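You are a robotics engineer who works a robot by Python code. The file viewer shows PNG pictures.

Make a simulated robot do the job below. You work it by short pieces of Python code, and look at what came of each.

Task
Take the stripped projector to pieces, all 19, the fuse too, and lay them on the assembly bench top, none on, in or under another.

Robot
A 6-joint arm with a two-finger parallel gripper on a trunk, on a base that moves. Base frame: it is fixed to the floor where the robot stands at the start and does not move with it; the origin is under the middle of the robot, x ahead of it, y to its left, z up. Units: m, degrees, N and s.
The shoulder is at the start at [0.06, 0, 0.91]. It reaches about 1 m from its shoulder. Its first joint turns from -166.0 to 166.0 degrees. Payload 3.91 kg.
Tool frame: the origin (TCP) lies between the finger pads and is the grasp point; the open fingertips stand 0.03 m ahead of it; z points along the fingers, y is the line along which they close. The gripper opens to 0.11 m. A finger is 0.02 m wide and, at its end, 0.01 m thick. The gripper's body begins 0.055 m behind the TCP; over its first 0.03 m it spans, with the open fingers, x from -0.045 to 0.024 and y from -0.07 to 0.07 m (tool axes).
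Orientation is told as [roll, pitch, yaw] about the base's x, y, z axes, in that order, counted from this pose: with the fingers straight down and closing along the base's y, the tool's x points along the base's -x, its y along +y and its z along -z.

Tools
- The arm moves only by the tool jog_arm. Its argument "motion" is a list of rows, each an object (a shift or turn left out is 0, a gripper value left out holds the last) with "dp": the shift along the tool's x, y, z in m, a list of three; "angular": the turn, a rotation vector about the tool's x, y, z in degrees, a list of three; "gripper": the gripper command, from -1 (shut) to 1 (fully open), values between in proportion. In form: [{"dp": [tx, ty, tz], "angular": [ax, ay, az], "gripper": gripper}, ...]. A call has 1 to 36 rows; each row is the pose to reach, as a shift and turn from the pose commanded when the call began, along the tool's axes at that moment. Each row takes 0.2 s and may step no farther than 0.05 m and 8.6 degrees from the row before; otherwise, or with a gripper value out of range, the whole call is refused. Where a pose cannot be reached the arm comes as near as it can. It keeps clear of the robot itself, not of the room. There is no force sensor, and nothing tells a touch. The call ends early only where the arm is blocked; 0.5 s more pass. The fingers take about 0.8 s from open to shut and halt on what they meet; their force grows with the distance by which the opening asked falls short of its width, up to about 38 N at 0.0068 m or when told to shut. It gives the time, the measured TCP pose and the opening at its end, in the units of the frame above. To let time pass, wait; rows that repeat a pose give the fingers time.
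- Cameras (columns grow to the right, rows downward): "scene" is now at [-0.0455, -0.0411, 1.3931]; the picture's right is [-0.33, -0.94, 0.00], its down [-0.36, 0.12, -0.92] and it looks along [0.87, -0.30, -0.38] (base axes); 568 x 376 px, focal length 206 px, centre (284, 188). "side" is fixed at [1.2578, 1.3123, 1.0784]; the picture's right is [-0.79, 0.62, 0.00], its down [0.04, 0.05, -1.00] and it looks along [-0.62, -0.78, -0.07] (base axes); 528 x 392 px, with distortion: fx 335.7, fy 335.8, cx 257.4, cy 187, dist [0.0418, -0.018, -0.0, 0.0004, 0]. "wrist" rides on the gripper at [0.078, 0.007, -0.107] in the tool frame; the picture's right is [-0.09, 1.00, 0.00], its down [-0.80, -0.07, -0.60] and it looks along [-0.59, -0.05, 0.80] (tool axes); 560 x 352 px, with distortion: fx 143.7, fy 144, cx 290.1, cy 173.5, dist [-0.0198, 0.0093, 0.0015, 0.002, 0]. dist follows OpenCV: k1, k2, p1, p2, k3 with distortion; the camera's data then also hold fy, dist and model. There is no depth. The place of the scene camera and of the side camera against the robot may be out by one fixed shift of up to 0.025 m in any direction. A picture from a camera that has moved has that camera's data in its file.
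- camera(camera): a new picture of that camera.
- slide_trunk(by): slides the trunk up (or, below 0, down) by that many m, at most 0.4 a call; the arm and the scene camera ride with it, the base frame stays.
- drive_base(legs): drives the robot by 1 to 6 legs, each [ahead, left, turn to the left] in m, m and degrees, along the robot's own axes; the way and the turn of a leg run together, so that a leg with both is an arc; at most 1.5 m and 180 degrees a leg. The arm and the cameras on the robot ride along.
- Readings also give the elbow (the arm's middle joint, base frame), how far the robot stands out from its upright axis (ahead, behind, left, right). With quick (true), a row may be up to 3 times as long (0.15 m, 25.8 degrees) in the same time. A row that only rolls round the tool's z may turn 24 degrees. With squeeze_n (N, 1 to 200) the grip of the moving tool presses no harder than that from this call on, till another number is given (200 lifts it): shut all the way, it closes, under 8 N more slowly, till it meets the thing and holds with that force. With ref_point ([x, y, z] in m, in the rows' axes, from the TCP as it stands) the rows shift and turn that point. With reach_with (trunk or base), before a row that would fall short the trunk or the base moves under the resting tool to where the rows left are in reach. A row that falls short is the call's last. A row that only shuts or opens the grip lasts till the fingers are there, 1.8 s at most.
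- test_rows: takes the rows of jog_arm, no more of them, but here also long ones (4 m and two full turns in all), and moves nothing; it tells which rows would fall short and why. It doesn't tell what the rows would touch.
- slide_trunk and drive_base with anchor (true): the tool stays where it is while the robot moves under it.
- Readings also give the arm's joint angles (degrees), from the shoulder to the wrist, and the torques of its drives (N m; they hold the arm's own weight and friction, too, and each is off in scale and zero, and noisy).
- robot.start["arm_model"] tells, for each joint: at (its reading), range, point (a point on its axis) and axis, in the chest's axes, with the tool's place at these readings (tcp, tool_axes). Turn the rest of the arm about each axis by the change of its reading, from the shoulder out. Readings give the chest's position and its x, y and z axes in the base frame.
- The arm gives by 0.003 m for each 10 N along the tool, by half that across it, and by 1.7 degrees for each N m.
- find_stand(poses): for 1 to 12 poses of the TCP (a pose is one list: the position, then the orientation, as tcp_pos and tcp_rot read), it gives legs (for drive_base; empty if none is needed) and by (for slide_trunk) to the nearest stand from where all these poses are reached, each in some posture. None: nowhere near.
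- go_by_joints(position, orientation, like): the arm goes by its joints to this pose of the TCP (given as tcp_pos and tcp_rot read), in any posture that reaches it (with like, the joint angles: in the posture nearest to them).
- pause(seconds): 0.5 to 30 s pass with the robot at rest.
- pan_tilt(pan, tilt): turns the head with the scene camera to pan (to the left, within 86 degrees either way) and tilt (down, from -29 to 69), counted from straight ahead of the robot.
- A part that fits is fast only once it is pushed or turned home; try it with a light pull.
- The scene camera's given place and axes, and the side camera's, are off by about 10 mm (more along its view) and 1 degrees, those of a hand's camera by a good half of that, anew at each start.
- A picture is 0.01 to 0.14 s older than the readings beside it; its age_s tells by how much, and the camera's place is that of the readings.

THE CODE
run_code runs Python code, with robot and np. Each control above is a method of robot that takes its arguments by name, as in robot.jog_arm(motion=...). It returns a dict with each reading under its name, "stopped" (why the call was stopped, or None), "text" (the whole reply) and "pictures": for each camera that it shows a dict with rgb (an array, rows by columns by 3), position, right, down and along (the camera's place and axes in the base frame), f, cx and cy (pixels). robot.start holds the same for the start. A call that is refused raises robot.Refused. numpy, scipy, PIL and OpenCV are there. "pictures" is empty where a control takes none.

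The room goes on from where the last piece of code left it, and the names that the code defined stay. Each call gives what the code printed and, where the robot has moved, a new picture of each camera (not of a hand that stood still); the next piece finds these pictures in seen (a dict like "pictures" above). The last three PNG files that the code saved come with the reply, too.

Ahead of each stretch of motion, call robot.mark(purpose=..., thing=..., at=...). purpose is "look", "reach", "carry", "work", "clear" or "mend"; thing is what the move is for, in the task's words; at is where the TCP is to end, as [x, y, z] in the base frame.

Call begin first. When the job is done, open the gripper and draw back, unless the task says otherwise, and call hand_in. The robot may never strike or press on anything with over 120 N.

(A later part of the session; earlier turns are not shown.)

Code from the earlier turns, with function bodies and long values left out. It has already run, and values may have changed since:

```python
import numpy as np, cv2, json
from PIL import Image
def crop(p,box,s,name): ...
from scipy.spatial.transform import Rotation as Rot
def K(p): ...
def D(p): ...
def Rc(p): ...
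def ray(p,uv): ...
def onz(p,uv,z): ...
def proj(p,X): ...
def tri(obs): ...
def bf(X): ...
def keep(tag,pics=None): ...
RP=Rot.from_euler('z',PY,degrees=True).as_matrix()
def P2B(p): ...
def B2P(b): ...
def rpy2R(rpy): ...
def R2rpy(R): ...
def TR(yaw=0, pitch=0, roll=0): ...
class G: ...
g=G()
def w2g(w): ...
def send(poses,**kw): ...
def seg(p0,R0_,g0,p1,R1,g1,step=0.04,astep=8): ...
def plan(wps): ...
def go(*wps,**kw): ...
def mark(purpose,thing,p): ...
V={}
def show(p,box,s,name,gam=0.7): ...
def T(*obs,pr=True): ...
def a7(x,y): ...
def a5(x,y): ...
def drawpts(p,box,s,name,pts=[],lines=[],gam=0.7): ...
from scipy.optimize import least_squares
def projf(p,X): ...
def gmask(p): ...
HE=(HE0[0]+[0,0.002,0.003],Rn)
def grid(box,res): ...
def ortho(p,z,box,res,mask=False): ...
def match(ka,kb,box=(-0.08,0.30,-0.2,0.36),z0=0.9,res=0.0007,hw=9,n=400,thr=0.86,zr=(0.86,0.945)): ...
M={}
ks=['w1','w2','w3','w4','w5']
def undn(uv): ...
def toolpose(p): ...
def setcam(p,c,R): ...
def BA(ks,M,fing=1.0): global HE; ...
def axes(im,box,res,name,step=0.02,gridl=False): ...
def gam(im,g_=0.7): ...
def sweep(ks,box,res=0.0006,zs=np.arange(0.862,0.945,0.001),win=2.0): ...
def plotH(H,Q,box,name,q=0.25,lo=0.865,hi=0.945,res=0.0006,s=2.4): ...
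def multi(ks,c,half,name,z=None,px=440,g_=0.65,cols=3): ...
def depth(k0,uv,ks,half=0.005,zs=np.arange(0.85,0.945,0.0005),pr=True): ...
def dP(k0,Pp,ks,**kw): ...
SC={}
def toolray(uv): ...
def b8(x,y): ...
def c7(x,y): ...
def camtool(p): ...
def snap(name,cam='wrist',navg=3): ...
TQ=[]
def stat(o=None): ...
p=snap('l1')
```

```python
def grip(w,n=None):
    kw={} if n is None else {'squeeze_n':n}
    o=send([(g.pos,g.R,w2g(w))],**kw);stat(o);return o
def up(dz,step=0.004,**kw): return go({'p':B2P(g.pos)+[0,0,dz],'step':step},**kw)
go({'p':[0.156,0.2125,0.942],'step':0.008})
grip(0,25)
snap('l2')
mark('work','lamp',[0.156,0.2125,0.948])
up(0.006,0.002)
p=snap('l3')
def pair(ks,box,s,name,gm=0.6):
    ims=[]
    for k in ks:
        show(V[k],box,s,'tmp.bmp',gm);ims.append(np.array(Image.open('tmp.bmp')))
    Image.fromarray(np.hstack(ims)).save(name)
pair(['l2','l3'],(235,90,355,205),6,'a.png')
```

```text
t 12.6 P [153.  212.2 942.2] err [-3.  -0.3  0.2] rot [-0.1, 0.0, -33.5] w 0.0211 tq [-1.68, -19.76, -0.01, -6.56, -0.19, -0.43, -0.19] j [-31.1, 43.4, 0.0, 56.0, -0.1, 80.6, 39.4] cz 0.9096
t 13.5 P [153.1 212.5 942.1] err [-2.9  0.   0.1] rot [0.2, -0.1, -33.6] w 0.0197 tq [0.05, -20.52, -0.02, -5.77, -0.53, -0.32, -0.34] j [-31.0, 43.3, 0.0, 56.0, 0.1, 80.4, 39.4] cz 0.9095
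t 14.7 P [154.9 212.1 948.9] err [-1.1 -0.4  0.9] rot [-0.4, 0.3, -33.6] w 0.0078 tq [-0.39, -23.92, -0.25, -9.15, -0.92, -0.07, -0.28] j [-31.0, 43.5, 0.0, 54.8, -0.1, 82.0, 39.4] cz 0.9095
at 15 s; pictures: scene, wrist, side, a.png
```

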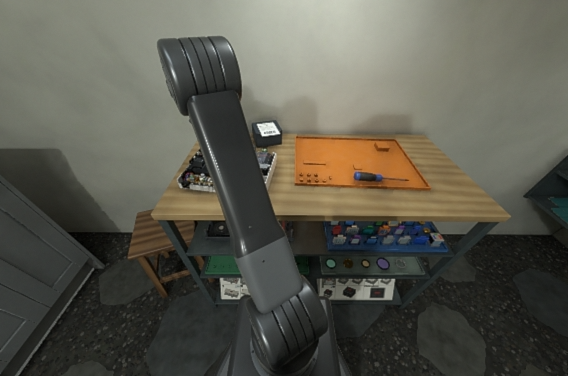

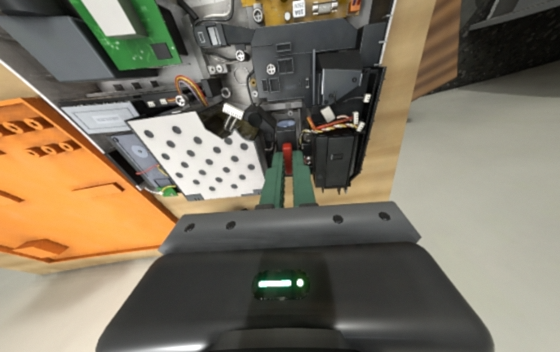

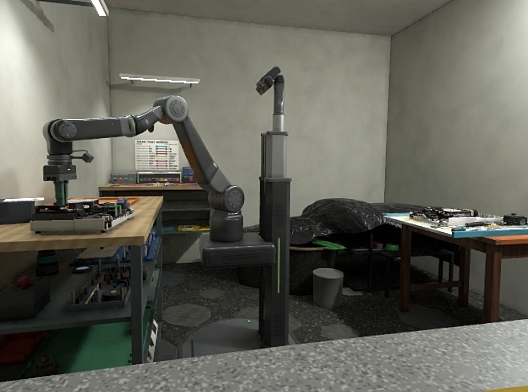

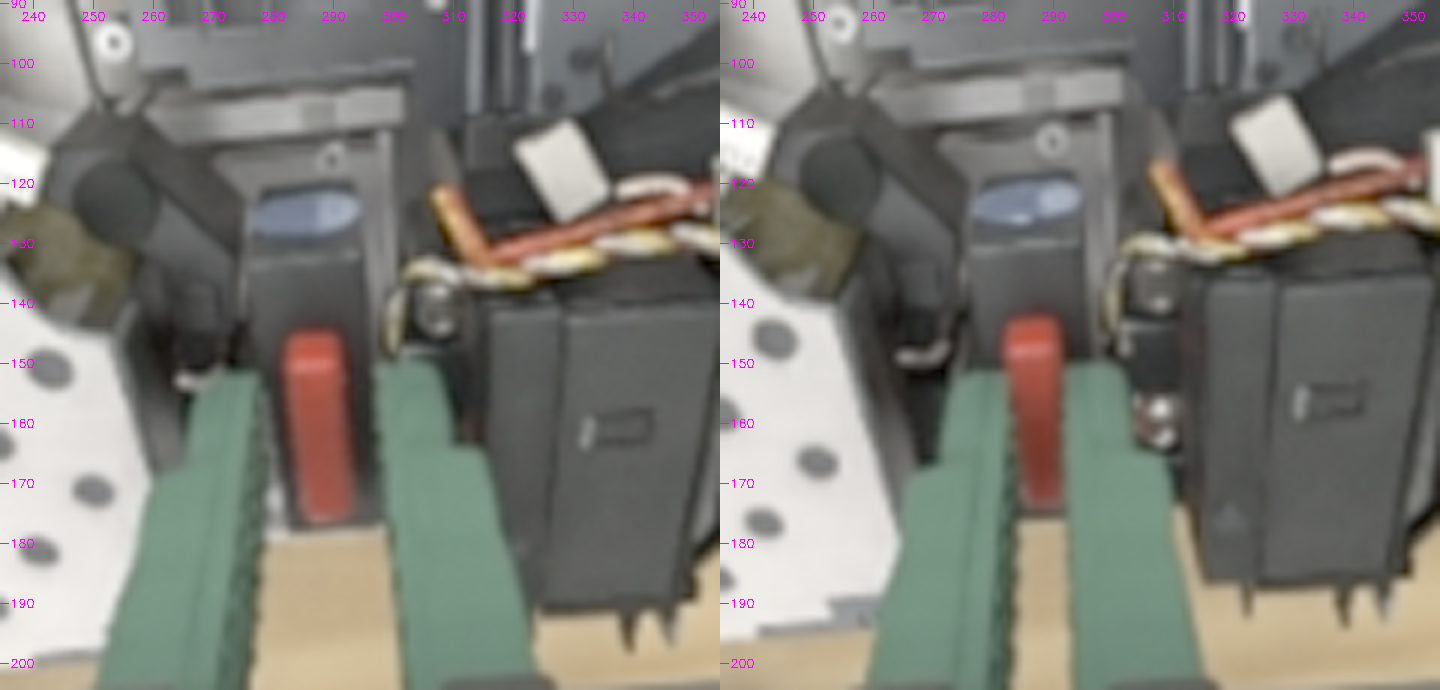

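```python
mark('carry','lamp',[0.27,0.19,0.93])
go({'p':[0.156,0.2125,0.97],'step':0.008},{'p':[0.156,0.2125,1.025],'step':0.02})
p=snap('l4');show(p,(220,50,360,185),8,'a.png',0.6)
q=snap('l4s','side');show(q,(15,150,155,245),10,'b.png')
```

```text
t 16.3 P [ 155.5  210.9 1024.1] err [-0.5 -1.6 -0.9] rot [-0.4, 0.3, -33.6] w 0.0078 tq [-0.32, -23.66, -0.14, -8.72, -0.86, 0.01, -0.29] j [-30.9, 41.3, 0.0, 46.5, -0.1, 92.4, 39.3] cz 0.9094
at 16 s; pictures: scene, wrist, side, a.png, b.png
```

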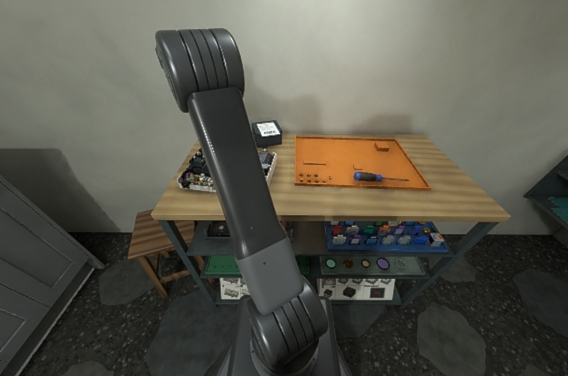

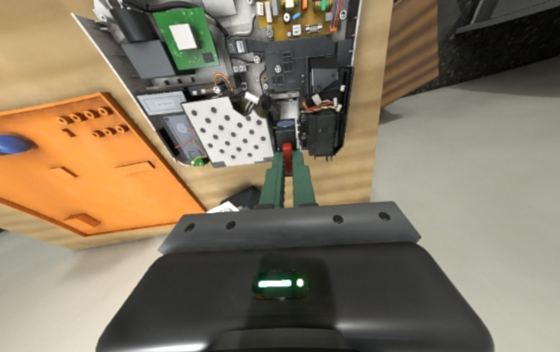

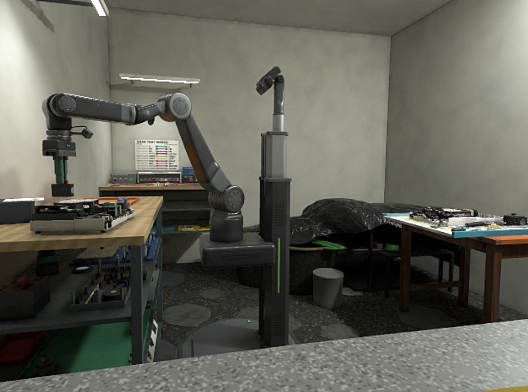

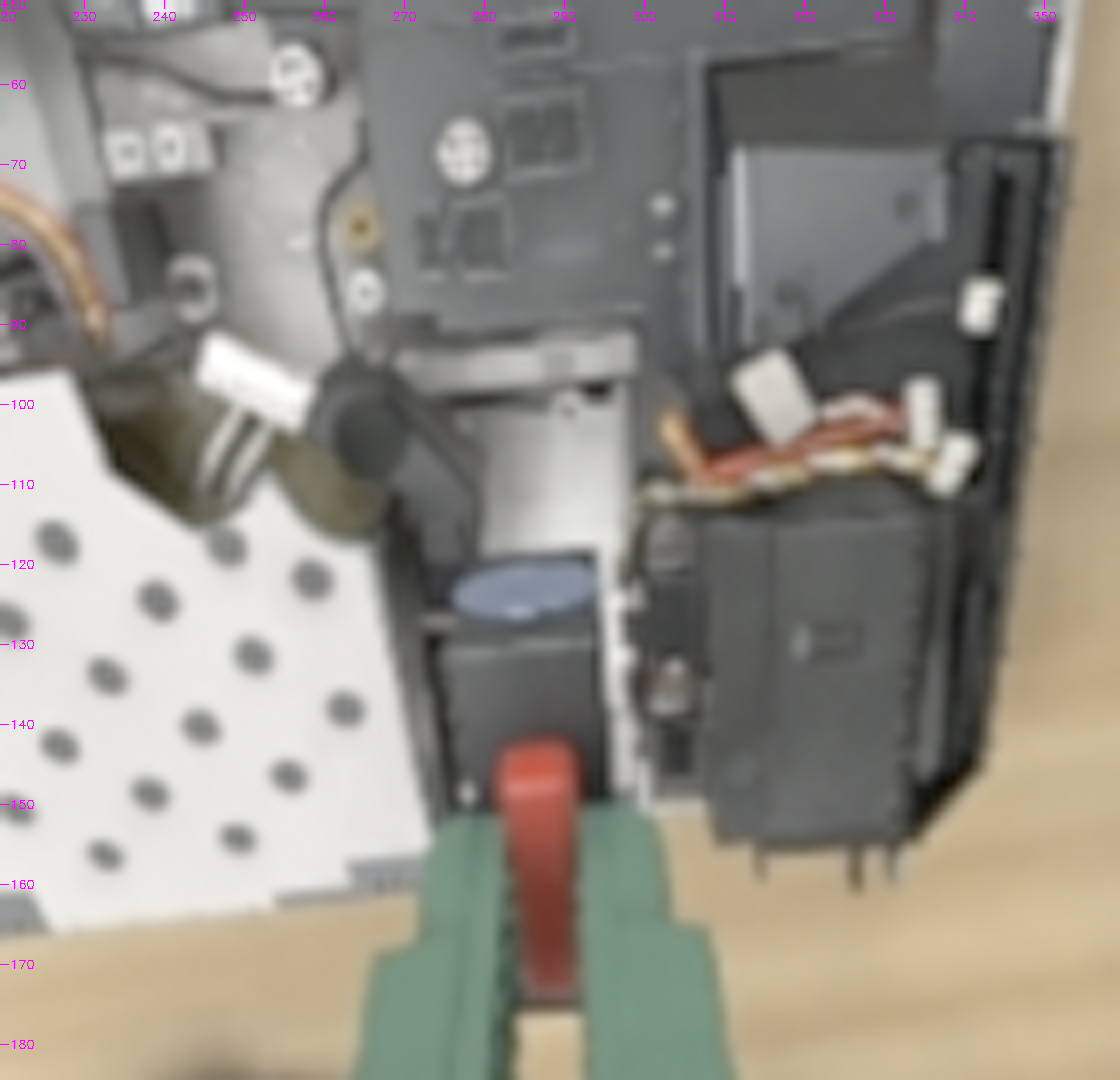

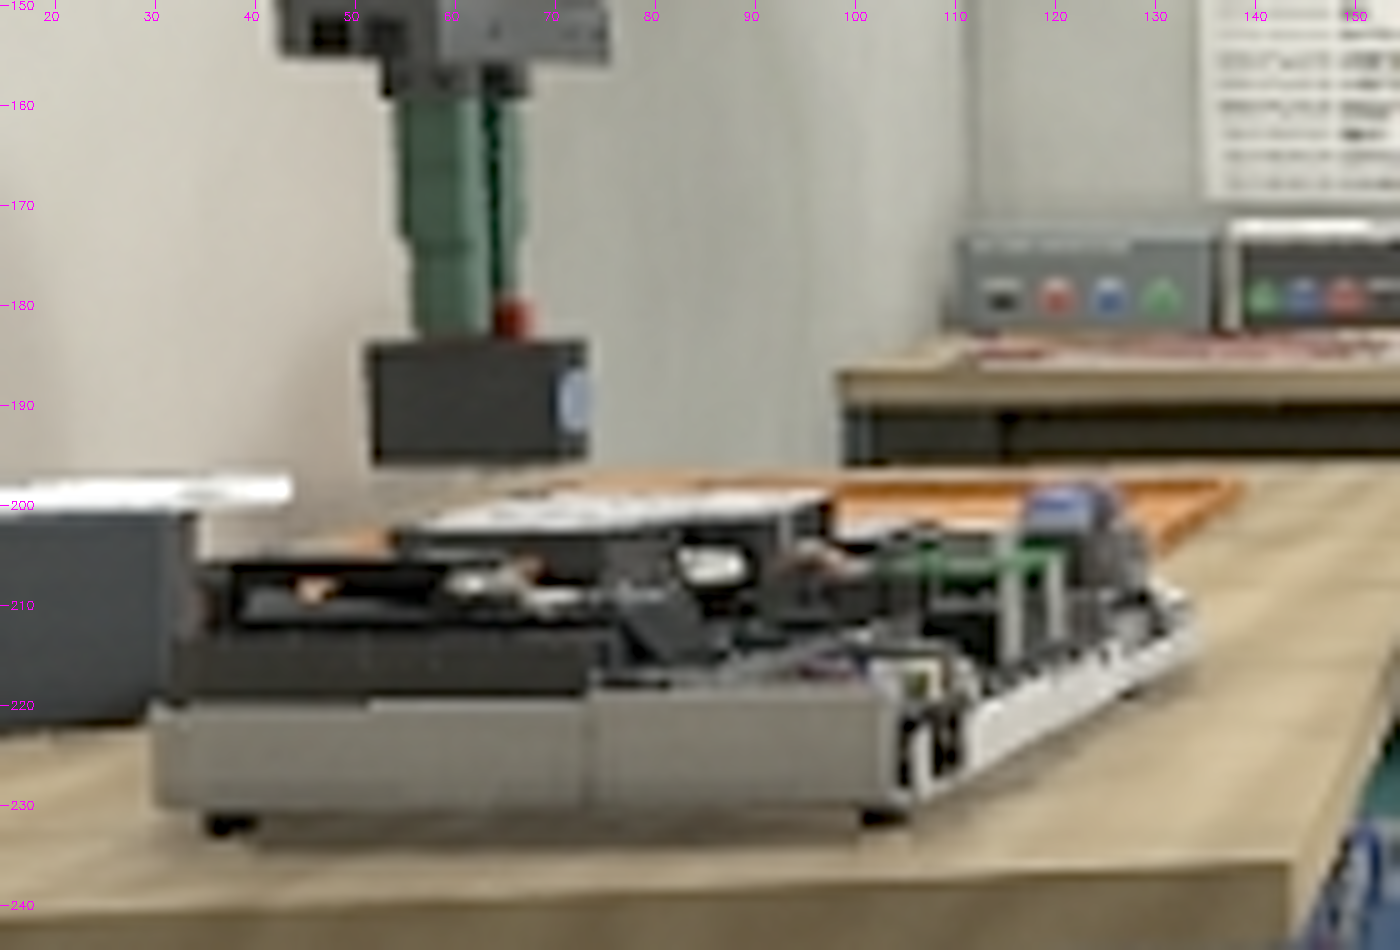

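```python
def onplane(p,uv,ax,val):
    o=B2P(p['position']);d=ray(p,uv)@RP;return o+d*(val-o[ax])/d[ax]
q=V['l4s']
print('tip pred',proj(q,[P2B([0.1555+dx,0.2109+0.013,1.0241-0.03]) for dx in(-.01,.01)]),'seen 60.5/56, 183.3')
for uv in [(56,183.3),(52,183.8),(52,196),(70,196)]: print(uv,onplane(q,uv,1,0.221))
for uv in [(102,218),(50,220),(102,229.8),(38,233)]: print(uv,onplane(q,uv,1,0.299),onplane(q,uv,1,0.285))
print('shield',onplane(q,(54,202.3),1,0.183))
print('wall top',end=' ');depth('w3',(338,40),['w1','w4'],half=0.006);depth('w3',(339,25.5),['w1','w4'],half=0.006)
# add the new views to the fit
for k in ['l1','l4']:
    for kb in ['w1','w2','w3','w4','w5']: M[k,kb]=match(k,kb,box=(-0.08,0.115,-0.2,0.36))+match(k,kb,box=(0.1,0.3,-0.25,0.18),n=200)
ks=['w1','w2','w3','w4','w5','l1','l4'];BA(ks,M)
for uv in [(104,110),(87,124),(62,120)]: depth('l4',uv,['w1','w4','w5','w2'],half=0.008,zs=np.arange(0.83,0.9,0.0005))
```

```text
tip pred [[ 59.7538 190.621 ]
 [ 52.847  190.6657]] seen 60.5/56, 183.3
(56, 183.3) [0.1569 0.221  1.0166]
(52, 183.8) [0.1685 0.221  1.0151]
(52, 196) [0.1701 0.221  0.9774]
(70, 196) [0.1176 0.221  0.9769]
(102, 218) [-0.0039  0.299   0.9187] [0.0012 0.285  0.9165]
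(50, 220) [0.139  0.299  0.9152] [0.1462 0.285  0.913 ]
(102, 229.8) [-0.0029  0.299   0.8838] [0.0022 0.285  0.8811]
(38, 233) [0.1728 0.299  0.8781] [0.1804 0.285  0.8753]
shield [0.1839 0.183  0.9535]
wall top [  8.1 300.1 892. ] ncc [0.94 0.27] each [891. 892.]
[ -3.8 301.5 885.5] ncc [0.94 0.  ] each [885.5 883. ]
he [ 0.8556  1.6197  4.793  -0.175   0.154   0.306 ] sd [0.6661 0.5686 0.7714 0.2005 0.1618 0.1437] med 0.10873494293534874 2381
[[ 0.15  0.31 -0.23 -0.06  0.06 -0.09]
 [-0.05 -0.08 -0.52  0.02  0.01  0.04]
 [ 0.26  0.19 -0.14 -0.06 -0.05  0.07]
 [ 0.36 -0.94  0.24 -0.04  0.   -0.03]
 [-0.57  0.14 -0.42  0.01  0.01 -0.03]
 [ 0.15  0.26  0.47  0.13 -0.03 -0.  ]
 [-0.3   0.11  0.6  -0.   -0.02  0.03]]
[[-0.2, -0.7, -0.2], [0.5, 0.6, 0.2], [-0.1, -0.5, -0.0], [-0.1, 0.6, 0.1]]
[ 106.  -112.5  859. ] ncc [0.96 0.89 0.87 0.97] each [859.  859.  858.5 857. ]
[ 126.4 -166.7  857. ] ncc [0.94 0.86 0.93 0.98] each [857.  857.5 854.5 857.5]
[ 116.5 -198.2  859.5] ncc [0.98 0.91 0.94 0.96] each [859.5 860.  859.  860. ]
at 16 s; pictures: none, as the robot has not moved
```

```python
FING=[((.01,-.0561,.03),(235.3,156.0)),((-.009,-.0561,.03),(240.0,170.0)),((.01,.0561,.03),(341.5,146.8)),((-.009,.0561,.03),(339.3,162.3)),((.01,-.0117,.03),(276.3,151.3)),((.01,.0117,.03),(298.5,149.3))]
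FING=[((x if x<0 else 0.009,y,0.0295),u) for (x,y,z),u in FING]
BA(ks,M)
for nm,k,uv,o in [('duct1','w3',(260.7,114.5),['w1','w2','w4','l1','l4']),('duct2','w3',(240.3,104.8),['w1','w2','w4','l1','l4']),('psu','w3',(201.8,135.3),['w1','w2','w4','w5','l1','l4']),('fb1','w3',(252,83),['w1','l1','l4']),('fb2','w3',(321,68),['w1','w4','l1','l4']),('fan1','w2',(303.3,92.3),['w1','w3','w5','l1','l4']),('fan2','w2',(303.7,114.3),['w1','w3','w5','l4']),('fuse','w3',(294,78.5),['w1','w4','l1','l4'])]:
    print(nm,end=' ');SC[nm]=depth(k,uv,o,zs=np.arange(0.87,0.93,0.0005))
depth('w5',(337,69),['w1','w2','w4','l4']);depth('l4',(104,110),['w1','w2','w4','w5'])
```

```text
he [ 1.4064  1.6147  1.9583 -0.1226  0.1651  0.2966] sd [0.6422 0.5184 0.7702 0.2002 0.1602 0.1431] med 0.1088844638391336 2381
[[ 0.24  0.29 -0.23 -0.06  0.06 -0.09]
 [-0.06 -0.07 -0.55  0.02  0.01  0.04]
 [ 0.23  0.19 -0.09 -0.06 -0.04  0.07]
 [ 0.36 -0.94  0.27 -0.05  0.   -0.03]
 [-0.56  0.15 -0.47  0.01  0.01 -0.03]
 [ 0.11  0.28  0.48  0.12 -0.03 -0.  ]
 [-0.32  0.1   0.6  -0.   -0.03  0.03]]
[[-0.1, -0.3, -0.1], [0.1, -0.6, 0.0], [0.0, -0.1, -0.0], [0.2, -0.7, -0.1], [-0.1, 0.7, 0.1], [-0.1, 0.9, 0.1]]
duct1 [ 74.8 202.8 897. ] ncc [0.92 0.92 0.76 0.92 0.92] each [896. 897. 897. 896. 896.]
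duct2 [ 61.9 175.1 886.5] ncc [0.82 0.72 0.5  0.75 0.76] each [885.5 886.5 887.  887.  887. ]
psu [ 89.3 121.8 915.5] ncc [0.74 0.81 0.55 0.43 0.9  0.79] each [914.  915.5 915.5 916.  915.  915.5]
fb1 [ 38.5 196.3 882. ] ncc [0.86 0.8  0.88] each [879.5 882.5 882.5]
fb2 [ 30.6 285.4 880. ] ncc [ 0.48  0.54 -0.29  0.5 ] each [878.  880.  871.5 880. ]
fan1 [136.  233.1 913. ] ncc [0.84 0.33 0.56 0.59 0.61] each [909.5 902.  912.  913.5 918. ]
fan2 [164.6 233.  910.5] ncc [0.84 0.69 0.49 0.78] each [905.  908.  928.  916.5]
fuse [ 38.6 251.1 882. ] ncc [0.97 0.92 0.9  0.95] each [881.5 883.5 881.5 881.5]
[133.5 113.1 928. ] ncc [0.96 0.99 0.97 0.98] each [928.5 928.  928.  928. ]
[ 105.2 -111.5  862.5] ncc [0.97 0.99 0.96 0.92] each [862.  861.5 863.  862. ]
at 16 s; pictures: none, as the robot has not moved
```

```python
go({'p':[0.24,0.195,1.025]},{'p':[0.268,0.19,1.0],'step':0.03},{'p':[0.272,0.19,0.94],'step':0.03},{'p':[0.272,0.19,0.9225],'step':0.008})
for i in range(3):
    t0=g.r['joint torques']
    up(-0.0015)
    if g.r['joint torques'][1]-t0[1]>1.2: break
p=snap('l5');q=snap('l5s','side');show(q,(0,170,100,245),10,'b.png')
```

```text
t 18.8 P [271.3 189.4 922.3] err [-0.7 -0.6 -0.2] rot [-0.4, 0.3, -33.6] w 0.0078 tq [-0.44, -30.31, -0.05, -8.79, -0.87, -0.05, -0.27] j [-23.5, 57.9, 0.0, 32.2, -0.2, 90.0, 32.0] cz 0.91
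t 19.2 P [271.2 189.3 921.8] err [-0.8 -0.7  0.8] rot [-0.4, 0.2, -33.6] w 0.0078 tq [-0.2, -27.87, -0.06, -7.41, -0.64, -0.1, -0.3] j [-23.5, 57.9, 0.0, 32.3, -0.2, 89.8, 31.9] cz 0.9101
at 19 s; pictures: scene, wrist, side, b.png
```

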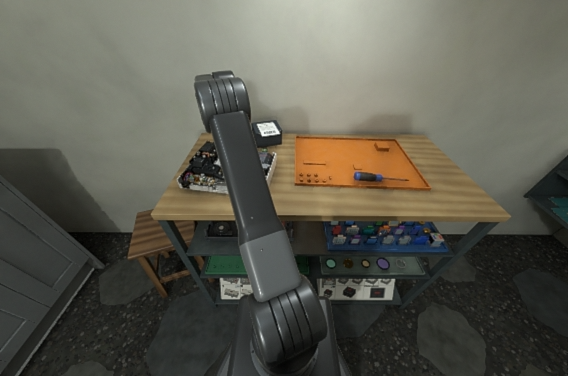

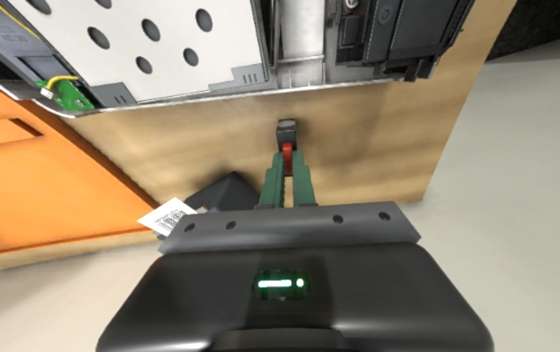

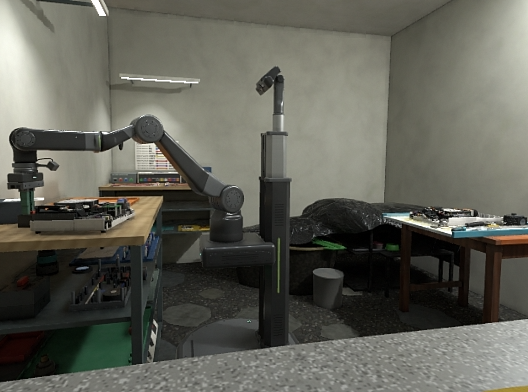

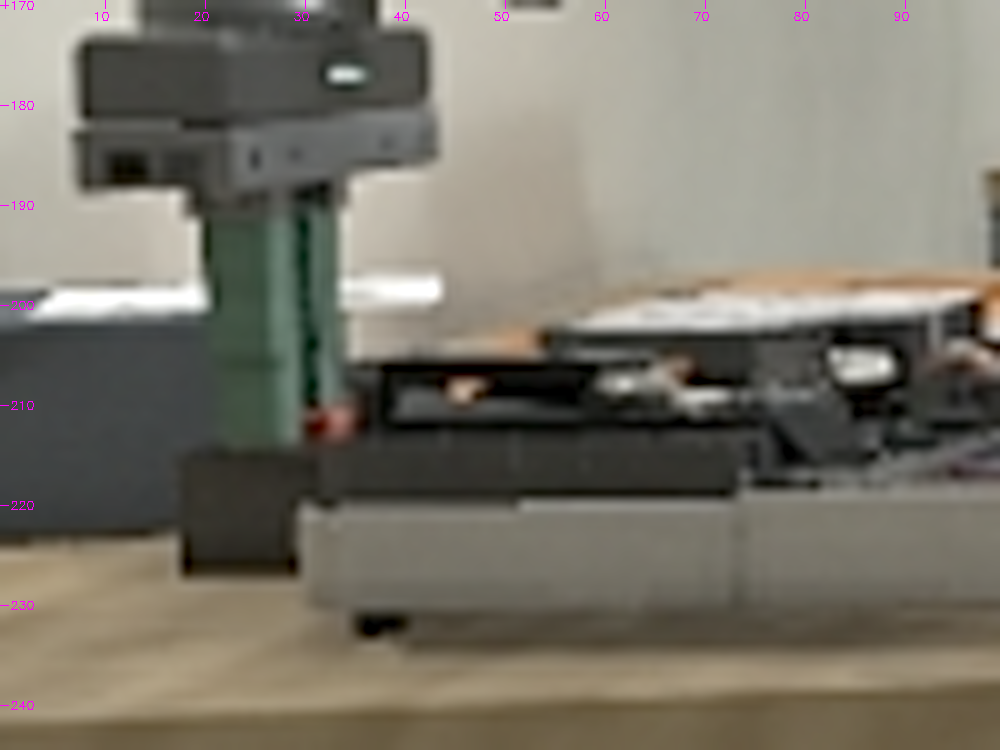

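```python
ZB=0.852
mark('clear','lamp',[0.27,0.19,0.99])
grip(0.022,200)
go({'p':[0.272,0.19,0.99],'step':0.03})
snap('l6')
mark('reach','screw',[0.077,0.2035,0.945])
go({'p':[0.12,0.2,0.985],'w':0.018},{'p':[0.078,0.2035,0.965],'step':0.03},{'p':[0.078,0.2035,0.945],'step':0.01})
p=snap('d1');show(p,(240,105,340,180),12,'a.png',0.6);show(V['l6'],(170,0,400,165),6,'b.png',0.6)
print(B2P(camtool(p)[0]))
```

```text
t 20.0 P [270.6 189.5 921.5] err [-1.4 -0.5  0.5] rot [-0.4, 0.3, -33.6] w 0.0218 tq [-0.42, -29.31, -0.35, -8.37, -0.92, -0.07, -0.32] j [-23.5, 58.0, 0.0, 32.4, -0.2, 89.8, 31.9] cz 0.91
t 21.1 P [268.8 190.  989.7] err [-3.2 -0.  -0.3] rot [-0.4, 0.3, -33.6] w 0.0218 tq [-0.46, -28.93, -0.13, -8.82, -0.78, 0.06, -0.2] j [-23.5, 57.2, 0.0, 23.2, -0.2, 99.8, 31.9] cz 0.91
t 23.2 P [ 77.6 202.9 945.2] err [-0.4 -0.6  0.2] rot [-0.1, -0.2, -33.5] w 0.018 tq [-0.35, -20.19, -0.04, -7.86, -0.78, 0.06, -0.3] j [-35.5, 34.6, 0.0, 70.4, -0.2, 74.9, 44.0] cz 0.9098
[0.0772 0.2026 0.9451]
at 23 s; pictures: scene, wrist, side, a.png, b.png
```

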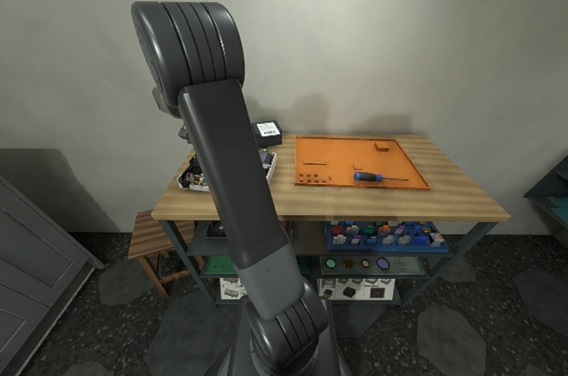

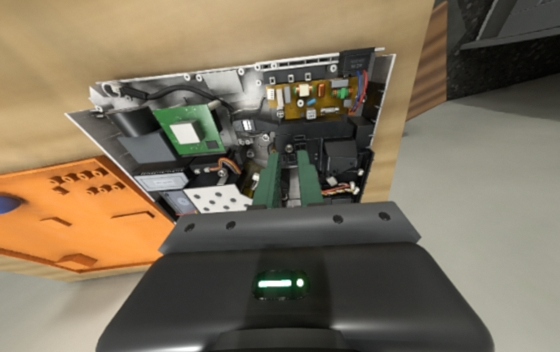

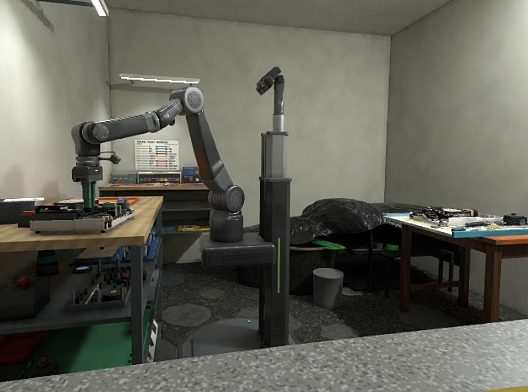

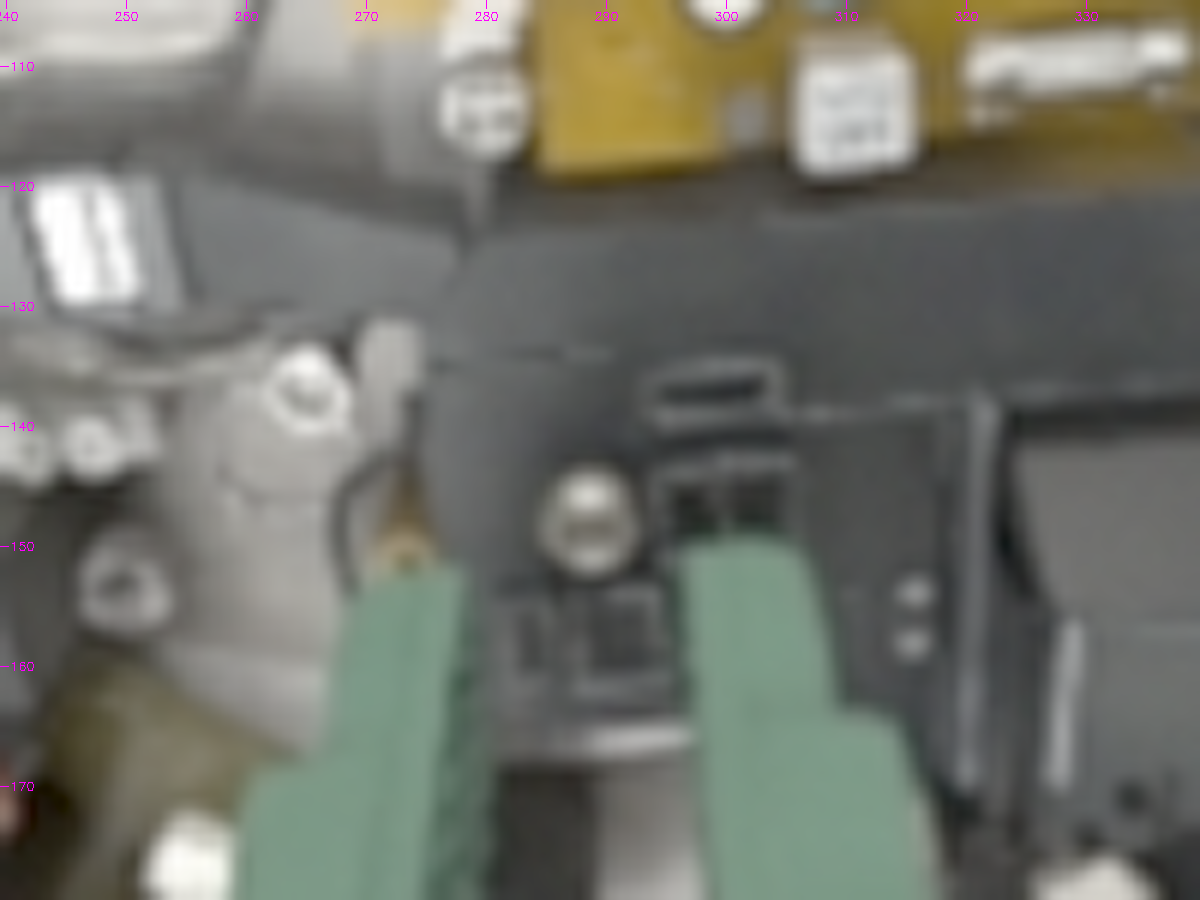

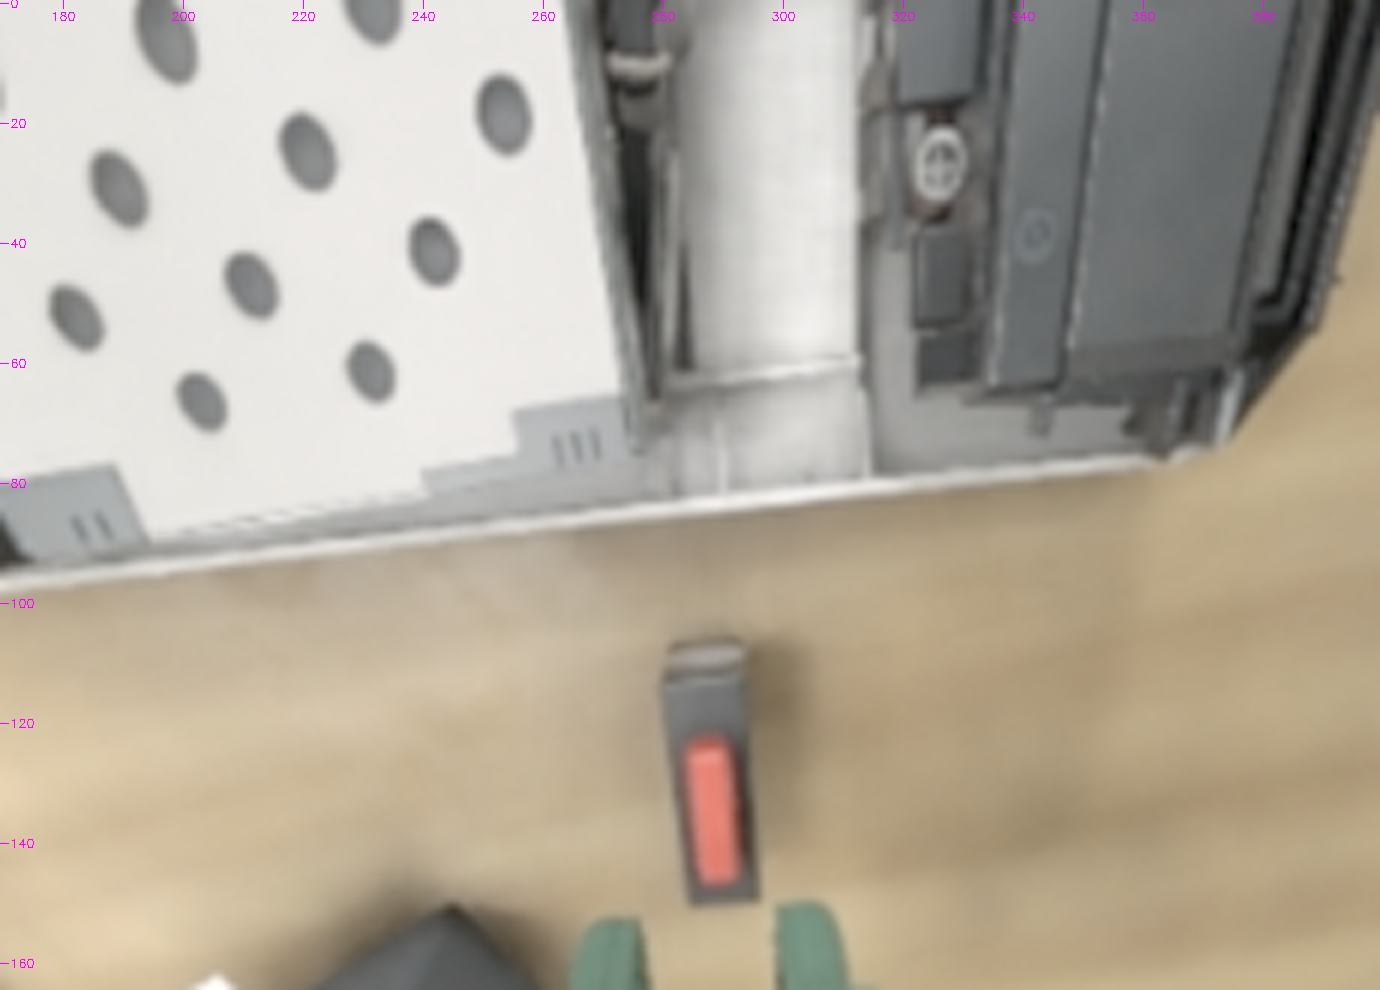

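```python
def reg(k,refs,box=(-0.08,0.30,-0.25,0.36),pr=True,n=300,thr=0.85):
    # pose of view k from matches with fitted views, with the readings as a prior
    p=V[k];t0,Rt=toolpose(p);setcam(p,t0+Rt@HE[0],Rt@HE[1]);prs=[]
    for kb in refs:
        ms=match(k,kb,box=box,n=n,thr=thr,zr=(0.852,0.94));M[k,kb]=ms
        if ms: prs.append((undn([m[0] for m in ms]),undn([m[1] for m in ms])@Rc(V[kb]).T,V[kb]['position']))
    def cam(x):
        R=Rot.from_rotvec(x[3:6],degrees=True).as_matrix()@Rt;return t0+x[:3]*1e-3+R@HE[0],R@HE[1]
    def epi(x):
        c,R=cam(x);e=[]
        for na,db,cb in prs:
            da=na@R.T;t=cb-c;n1=np.cross(t,da);n2=np.cross(t,db);e.append(np.sum(n1*db,1)/np.sqrt(np.sum(n1**2,1)+np.sum(n2**2,1))*200)
        return np.concatenate(e)
    def f(x):
        e=epi(x)/0.25;return np.r_[np.sign(e)*np.sqrt(2*np.log1p(e*e/2))*0.7,x/[1,1,1,.15,.15,.15]]
    s=least_squares(f,np.zeros(6));setcam(p,*cam(s.x));e=epi(s.x)
    if pr: print(k,'shift',(s.x[:3]@RP).round(2),s.x[3:].round(2),'n',len(e),'med',np.median(np.abs(e)).round(3),'tcp',(B2P(camtool(p)[0])*1000).round(1))
    return B2P(camtool(p)[0])
REF=['w1','w2','w3','w4','w5','l4']
reg('d1',REF);reg('l6',REF)
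zs=np.arange(0.87,0.92,0.0005)
for nm,uv in [('screw',(288.5,148)),('slot',(299,137)),('sq',(290,158)),('dots',(315.5,156)),('screw2',(265,137)),('fb1',(280,113.5)),('brass',(273.5,150)),('label',(246,124))]:
    print(nm,end=' ');depth('d1',uv,['w2','w3','w4','l1','l4'],zs=zs)
multi(['w2','w3','w4','l1','l4','d1'],[0.072,0.195,0.895],0.028,'a.png',px=480,g_=0.55)
```

```text
d1 shift [-0.46 -0.55  1.01] [ 0.11 -0.09  0.01] n 504 med 0.144 tcp [ 76.7 202.  946.1]
l6 shift [ 0.68 -0.66 -0.74] [-0.08 -0.07  0.03] n 131 med 0.141 tcp [270.4 189.2 988.7]
screw [ 74.9 202.6 895.5] ncc [0.59 0.61 0.61 0.59 0.63] each [896.  894.5 896.5 894.  895. ]
slot [ 61.  215.7 898.5] ncc [0.78 0.58 0.86 0.75 0.73] each [898.5 896.5 898.5 898.5 898. ]
sq [ 87.7 203.2 897.5] ncc [0.64 0.7  0.72 0.67 0.73] each [897.5 895.  898.  896.5 897. ]
dots [ 88.6 234.8 896. ] ncc [0.86 0.93 0.75 0.78 0.86] each [896.  897.  895.5 896.  896. ]
screw2 [ 62.1 175.5 887. ] ncc [0.65 0.75 0.52 0.63 0.72] each [888.  884.5 888.  888.  887. ]
fb1 [ 38.  196.5 883. ] ncc [0.   0.86 0.48 0.73 0.85] each [883.  881.  883.  882.5 882. ]
brass [ 82.  182.3 883.5] ncc [0.59 0.27 0.74 0.26 0.38] each [883.5 878.5 884.  911.5 911.5]
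label [ 46.3 155.1 881.5] ncc [0.89 0.96 0.71 0.95 0.94] each [881.5 881.5 881.5 879.  882. ]
at 23 s; pictures: a.png
```

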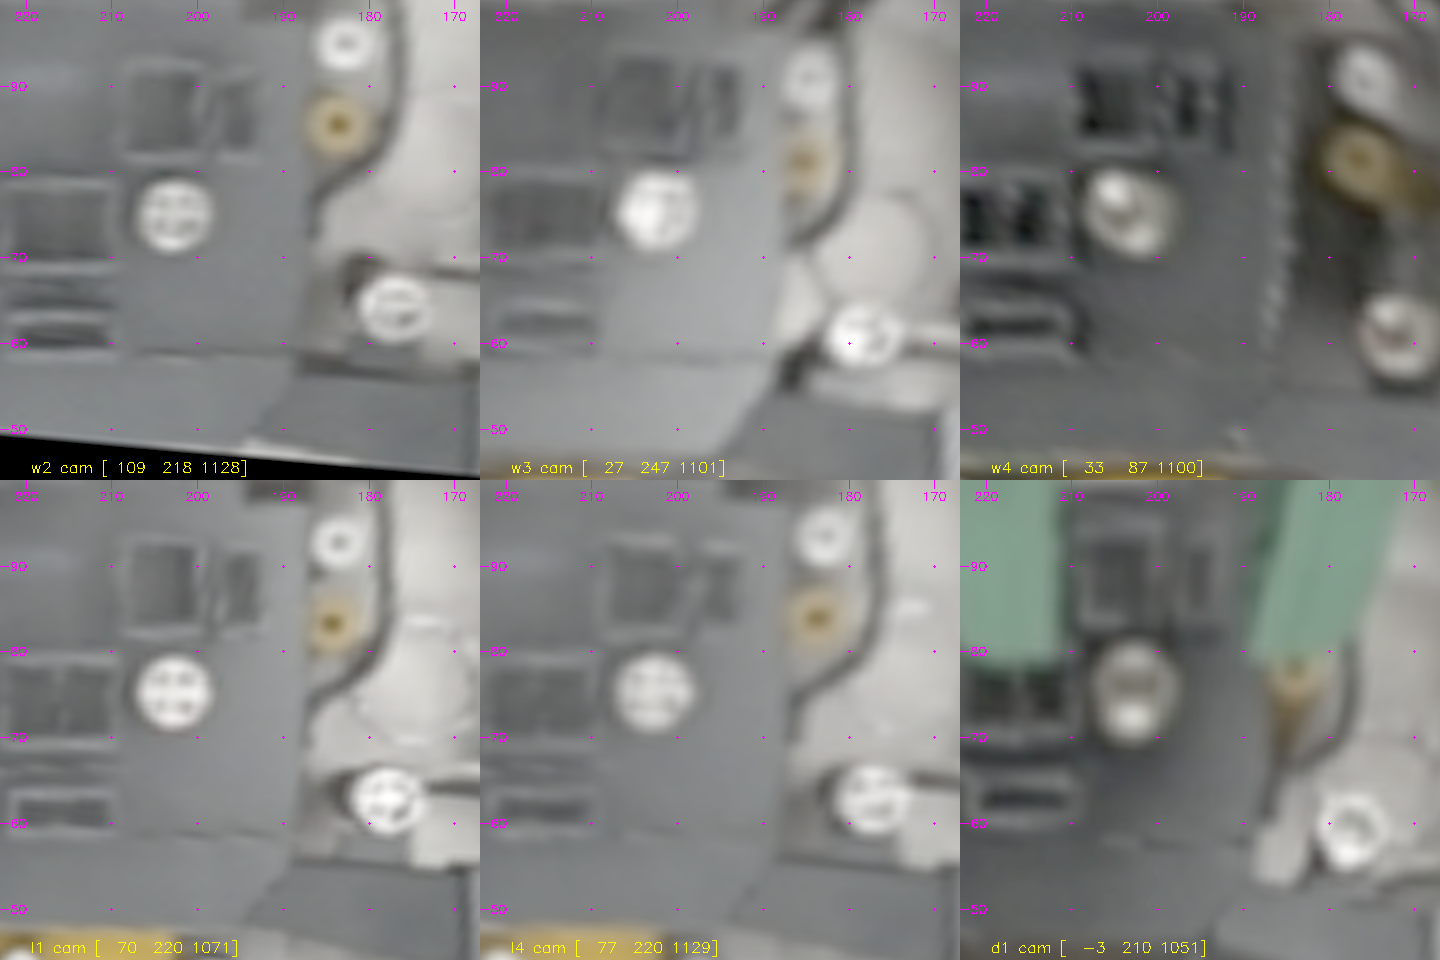

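```python
go({'p':[0.0761,0.2042,0.928],'step':0.008})
t0=g.r['joint torques']
for i in range(3):
    if g.r['joint torques'][1]-(-20.3)>1.2: break
    up(-0.0015)
p=snap('d2');reg('d2',REF+['d1']);show(p,(250,125,330,185),14,'a.png',0.6)
```

```text
t 24.2 P [ 75.  203.7 929.8] err [-1.1 -0.5  1.8] rot [-0.1, -0.2, -33.5] w 0.018 tq [-0.81, -20.61, -0.16, -7.95, -0.8, -0.1, -0.24] j [-35.8, 35.3, 0.0, 72.0, -0.2, 72.5, 44.3] cz 0.9098
t 24.6 P [ 74.  202.5 926.8] err [-2.1 -1.7  0.3] rot [0.0, -0.2, -33.5] w 0.0181 tq [0.34, -20.01, 0.01, -6.69, -0.87, 0.1, -0.29] j [-35.7, 35.4, 0.0, 72.2, -0.1, 72.2, 44.2] cz 0.9098
t 24.9 P [ 74.  202.  926.8] err [-2.1 -2.2  1.8] rot [0.1, -0.3, -33.6] w 0.0181 tq [0.69, -18.36, -0.2, -5.57, -0.79, 0.18, -0.31] j [-35.7, 35.3, 0.0, 72.3, -0.1, 72.1, 44.1] cz 0.9098
d2 shift [-0.18  0.51  0.58] [ 0.13 -0.04  0.06] n 646 med 0.117 tcp [ 74.4 202.3 927.8]
at 25 s; pictures: scene, wrist, side, a.png
```

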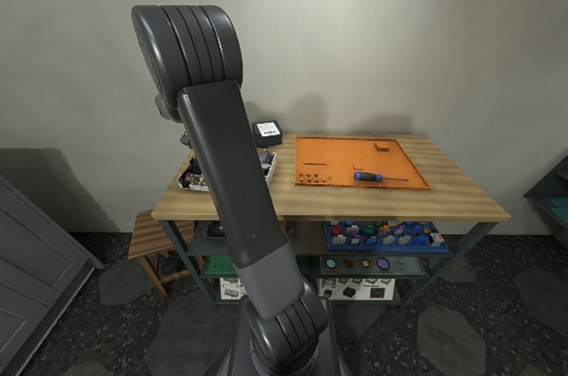

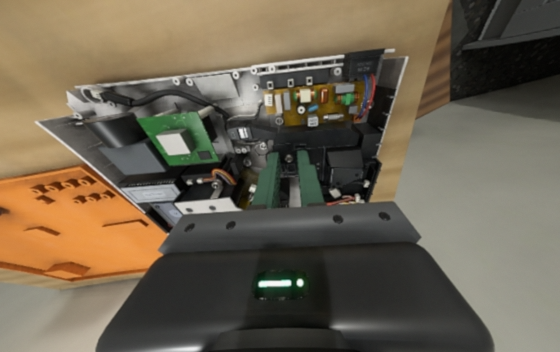

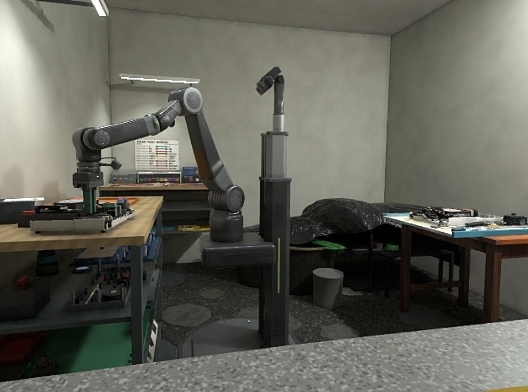

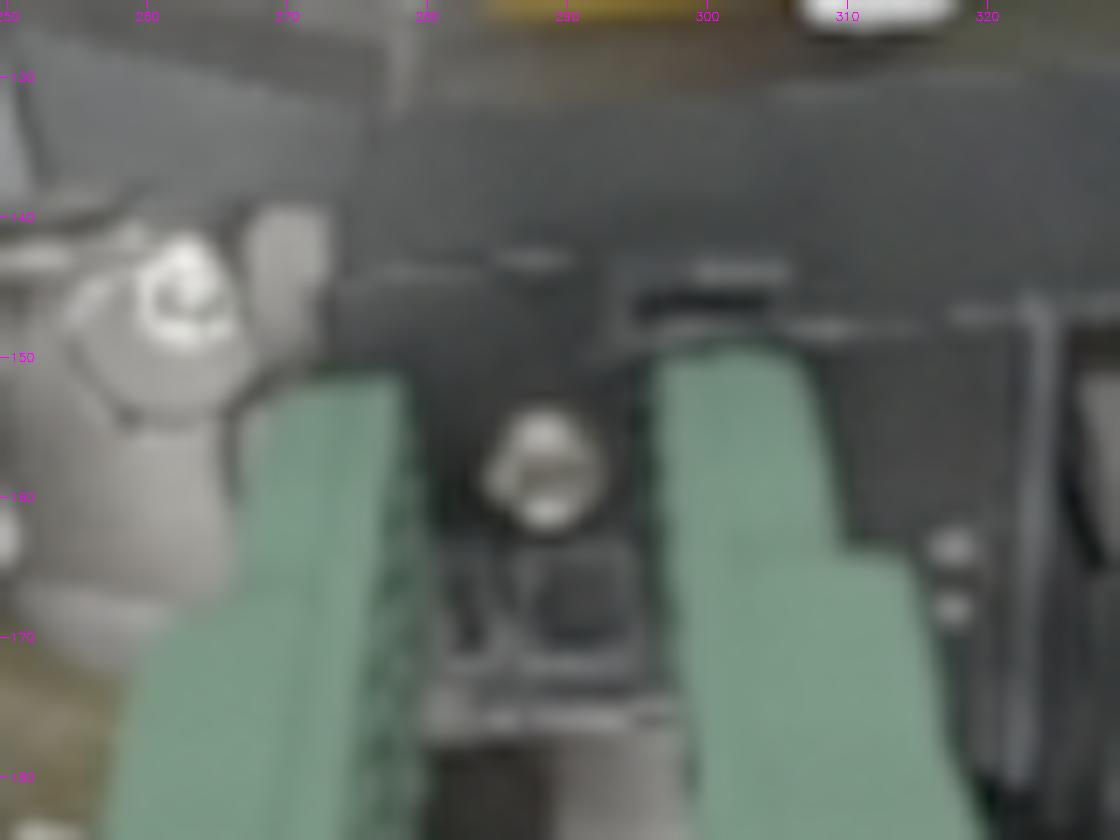

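```python
mark('work','screw',[0.075,0.2035,0.93])
o=send([(P2B([0.0765,0.2045,0.926]),g.R,g.grip)]);stat()
grip(0,30)
snap('d3')
up(0.004,0.002)
p=snap('d4');pair(['d3','d4'],(260,130,320,185),12,'a.png')
```

```text
t 25.2 P [ 74.  201.9 926.7] err [-2.5 -2.6  0.7] rot [0.1, -0.3, -33.6] w 0.0181 tq [0.35, -18.6, 0.05, -5.56, -0.86, 0.27, -0.24] j [-35.7, 35.3, 0.0, 72.4, -0.1, 72.0, 44.1] cz 0.9098
t 26.2 P [ 73.5 202.5 928.6] err [-3.  -2.   2.6] rot [0.1, -0.2, -33.6] w 0.0 tq [-0.04, -18.99, -0.09, -7.47, -0.89, -0.14, -0.25] j [-35.6, 35.4, 0.0, 72.2, 0.0, 72.3, 44.1] cz 0.9098
t 26.9 P [ 74.4 202.  930.6] err [-2.1 -2.5  0.6] rot [0.0, -0.2, -33.6] w 0.0 tq [-1.02, -20.41, 0.04, -8.05, -0.82, 0.03, -0.24] j [-35.7, 35.2, 0.0, 72.1, 0.0, 72.6, 44.2] cz 0.9097
at 27 s; pictures: scene, wrist, side, a.png
```

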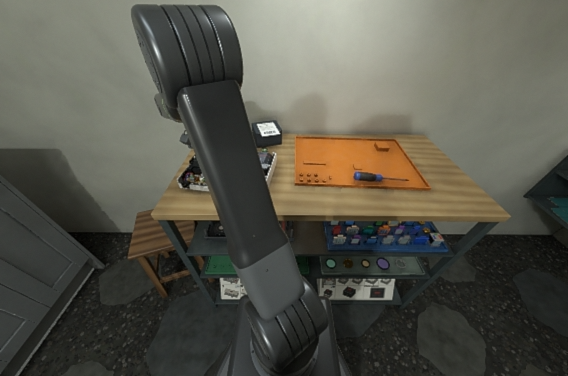

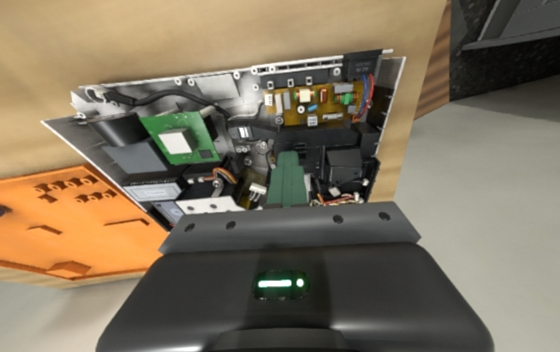

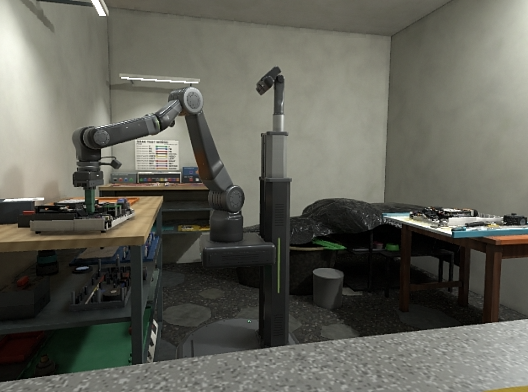

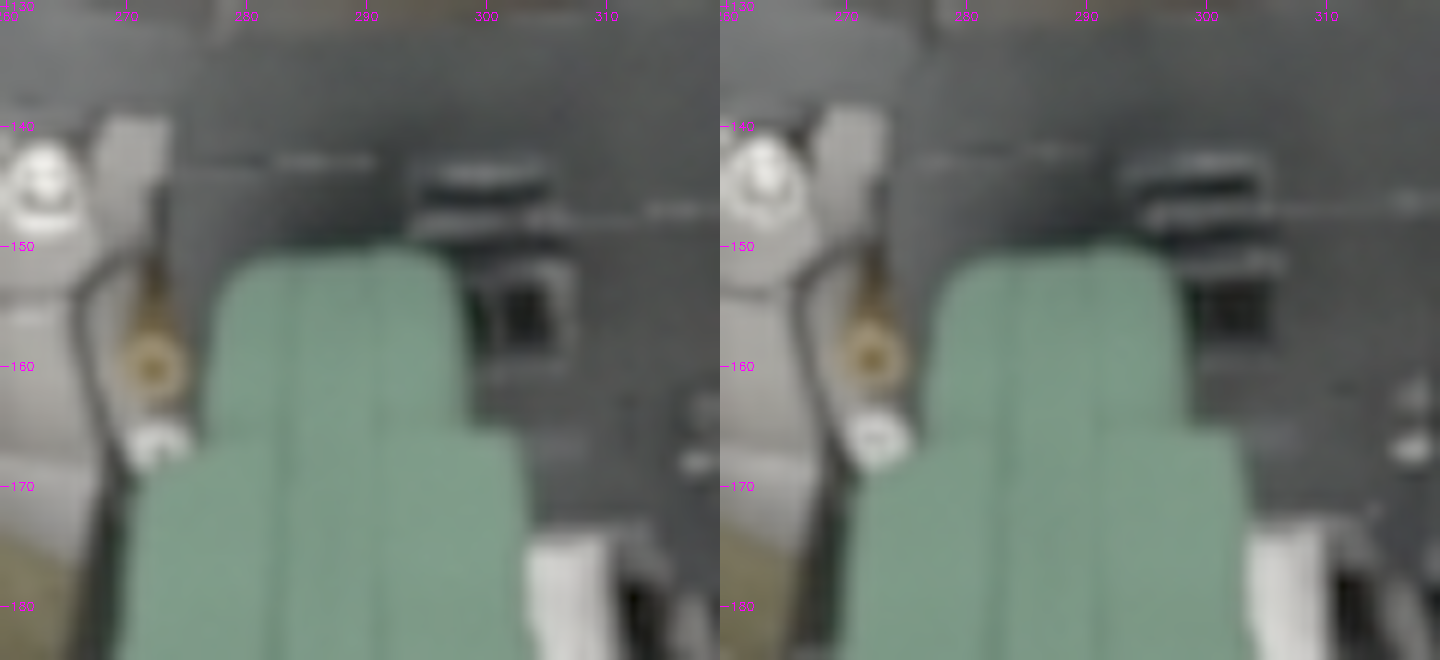

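```python
reg('d4',REF+['d1'])
multi(['w2','w3','w4','l1','l4','d1'],[0.09,0.122,0.912],0.028,'a.png',px=480,g_=0.5)
reg('l3',REF)
multi(['w2','w3','w5','l3','l4','l6'],[0.155,0.233,0.910],0.033,'b.png',px=480,g_=0.5)
show(V['d2'],(185,140,265,205),14,'c.png',0.55)
```

```text
d4 shift [-0.26  0.73 -0.75] [ 0.11 -0.05  0.03] n 674 med 0.104 tcp [ 74.3 202.5 930.2]
l3 shift [-0.06  0.3  -0.34] [ 0.06 -0.08  0.04] n 754 med 0.128 tcp [155.4 211.4 948.8]
at 27 s; pictures: a.png, b.png, c.png
```

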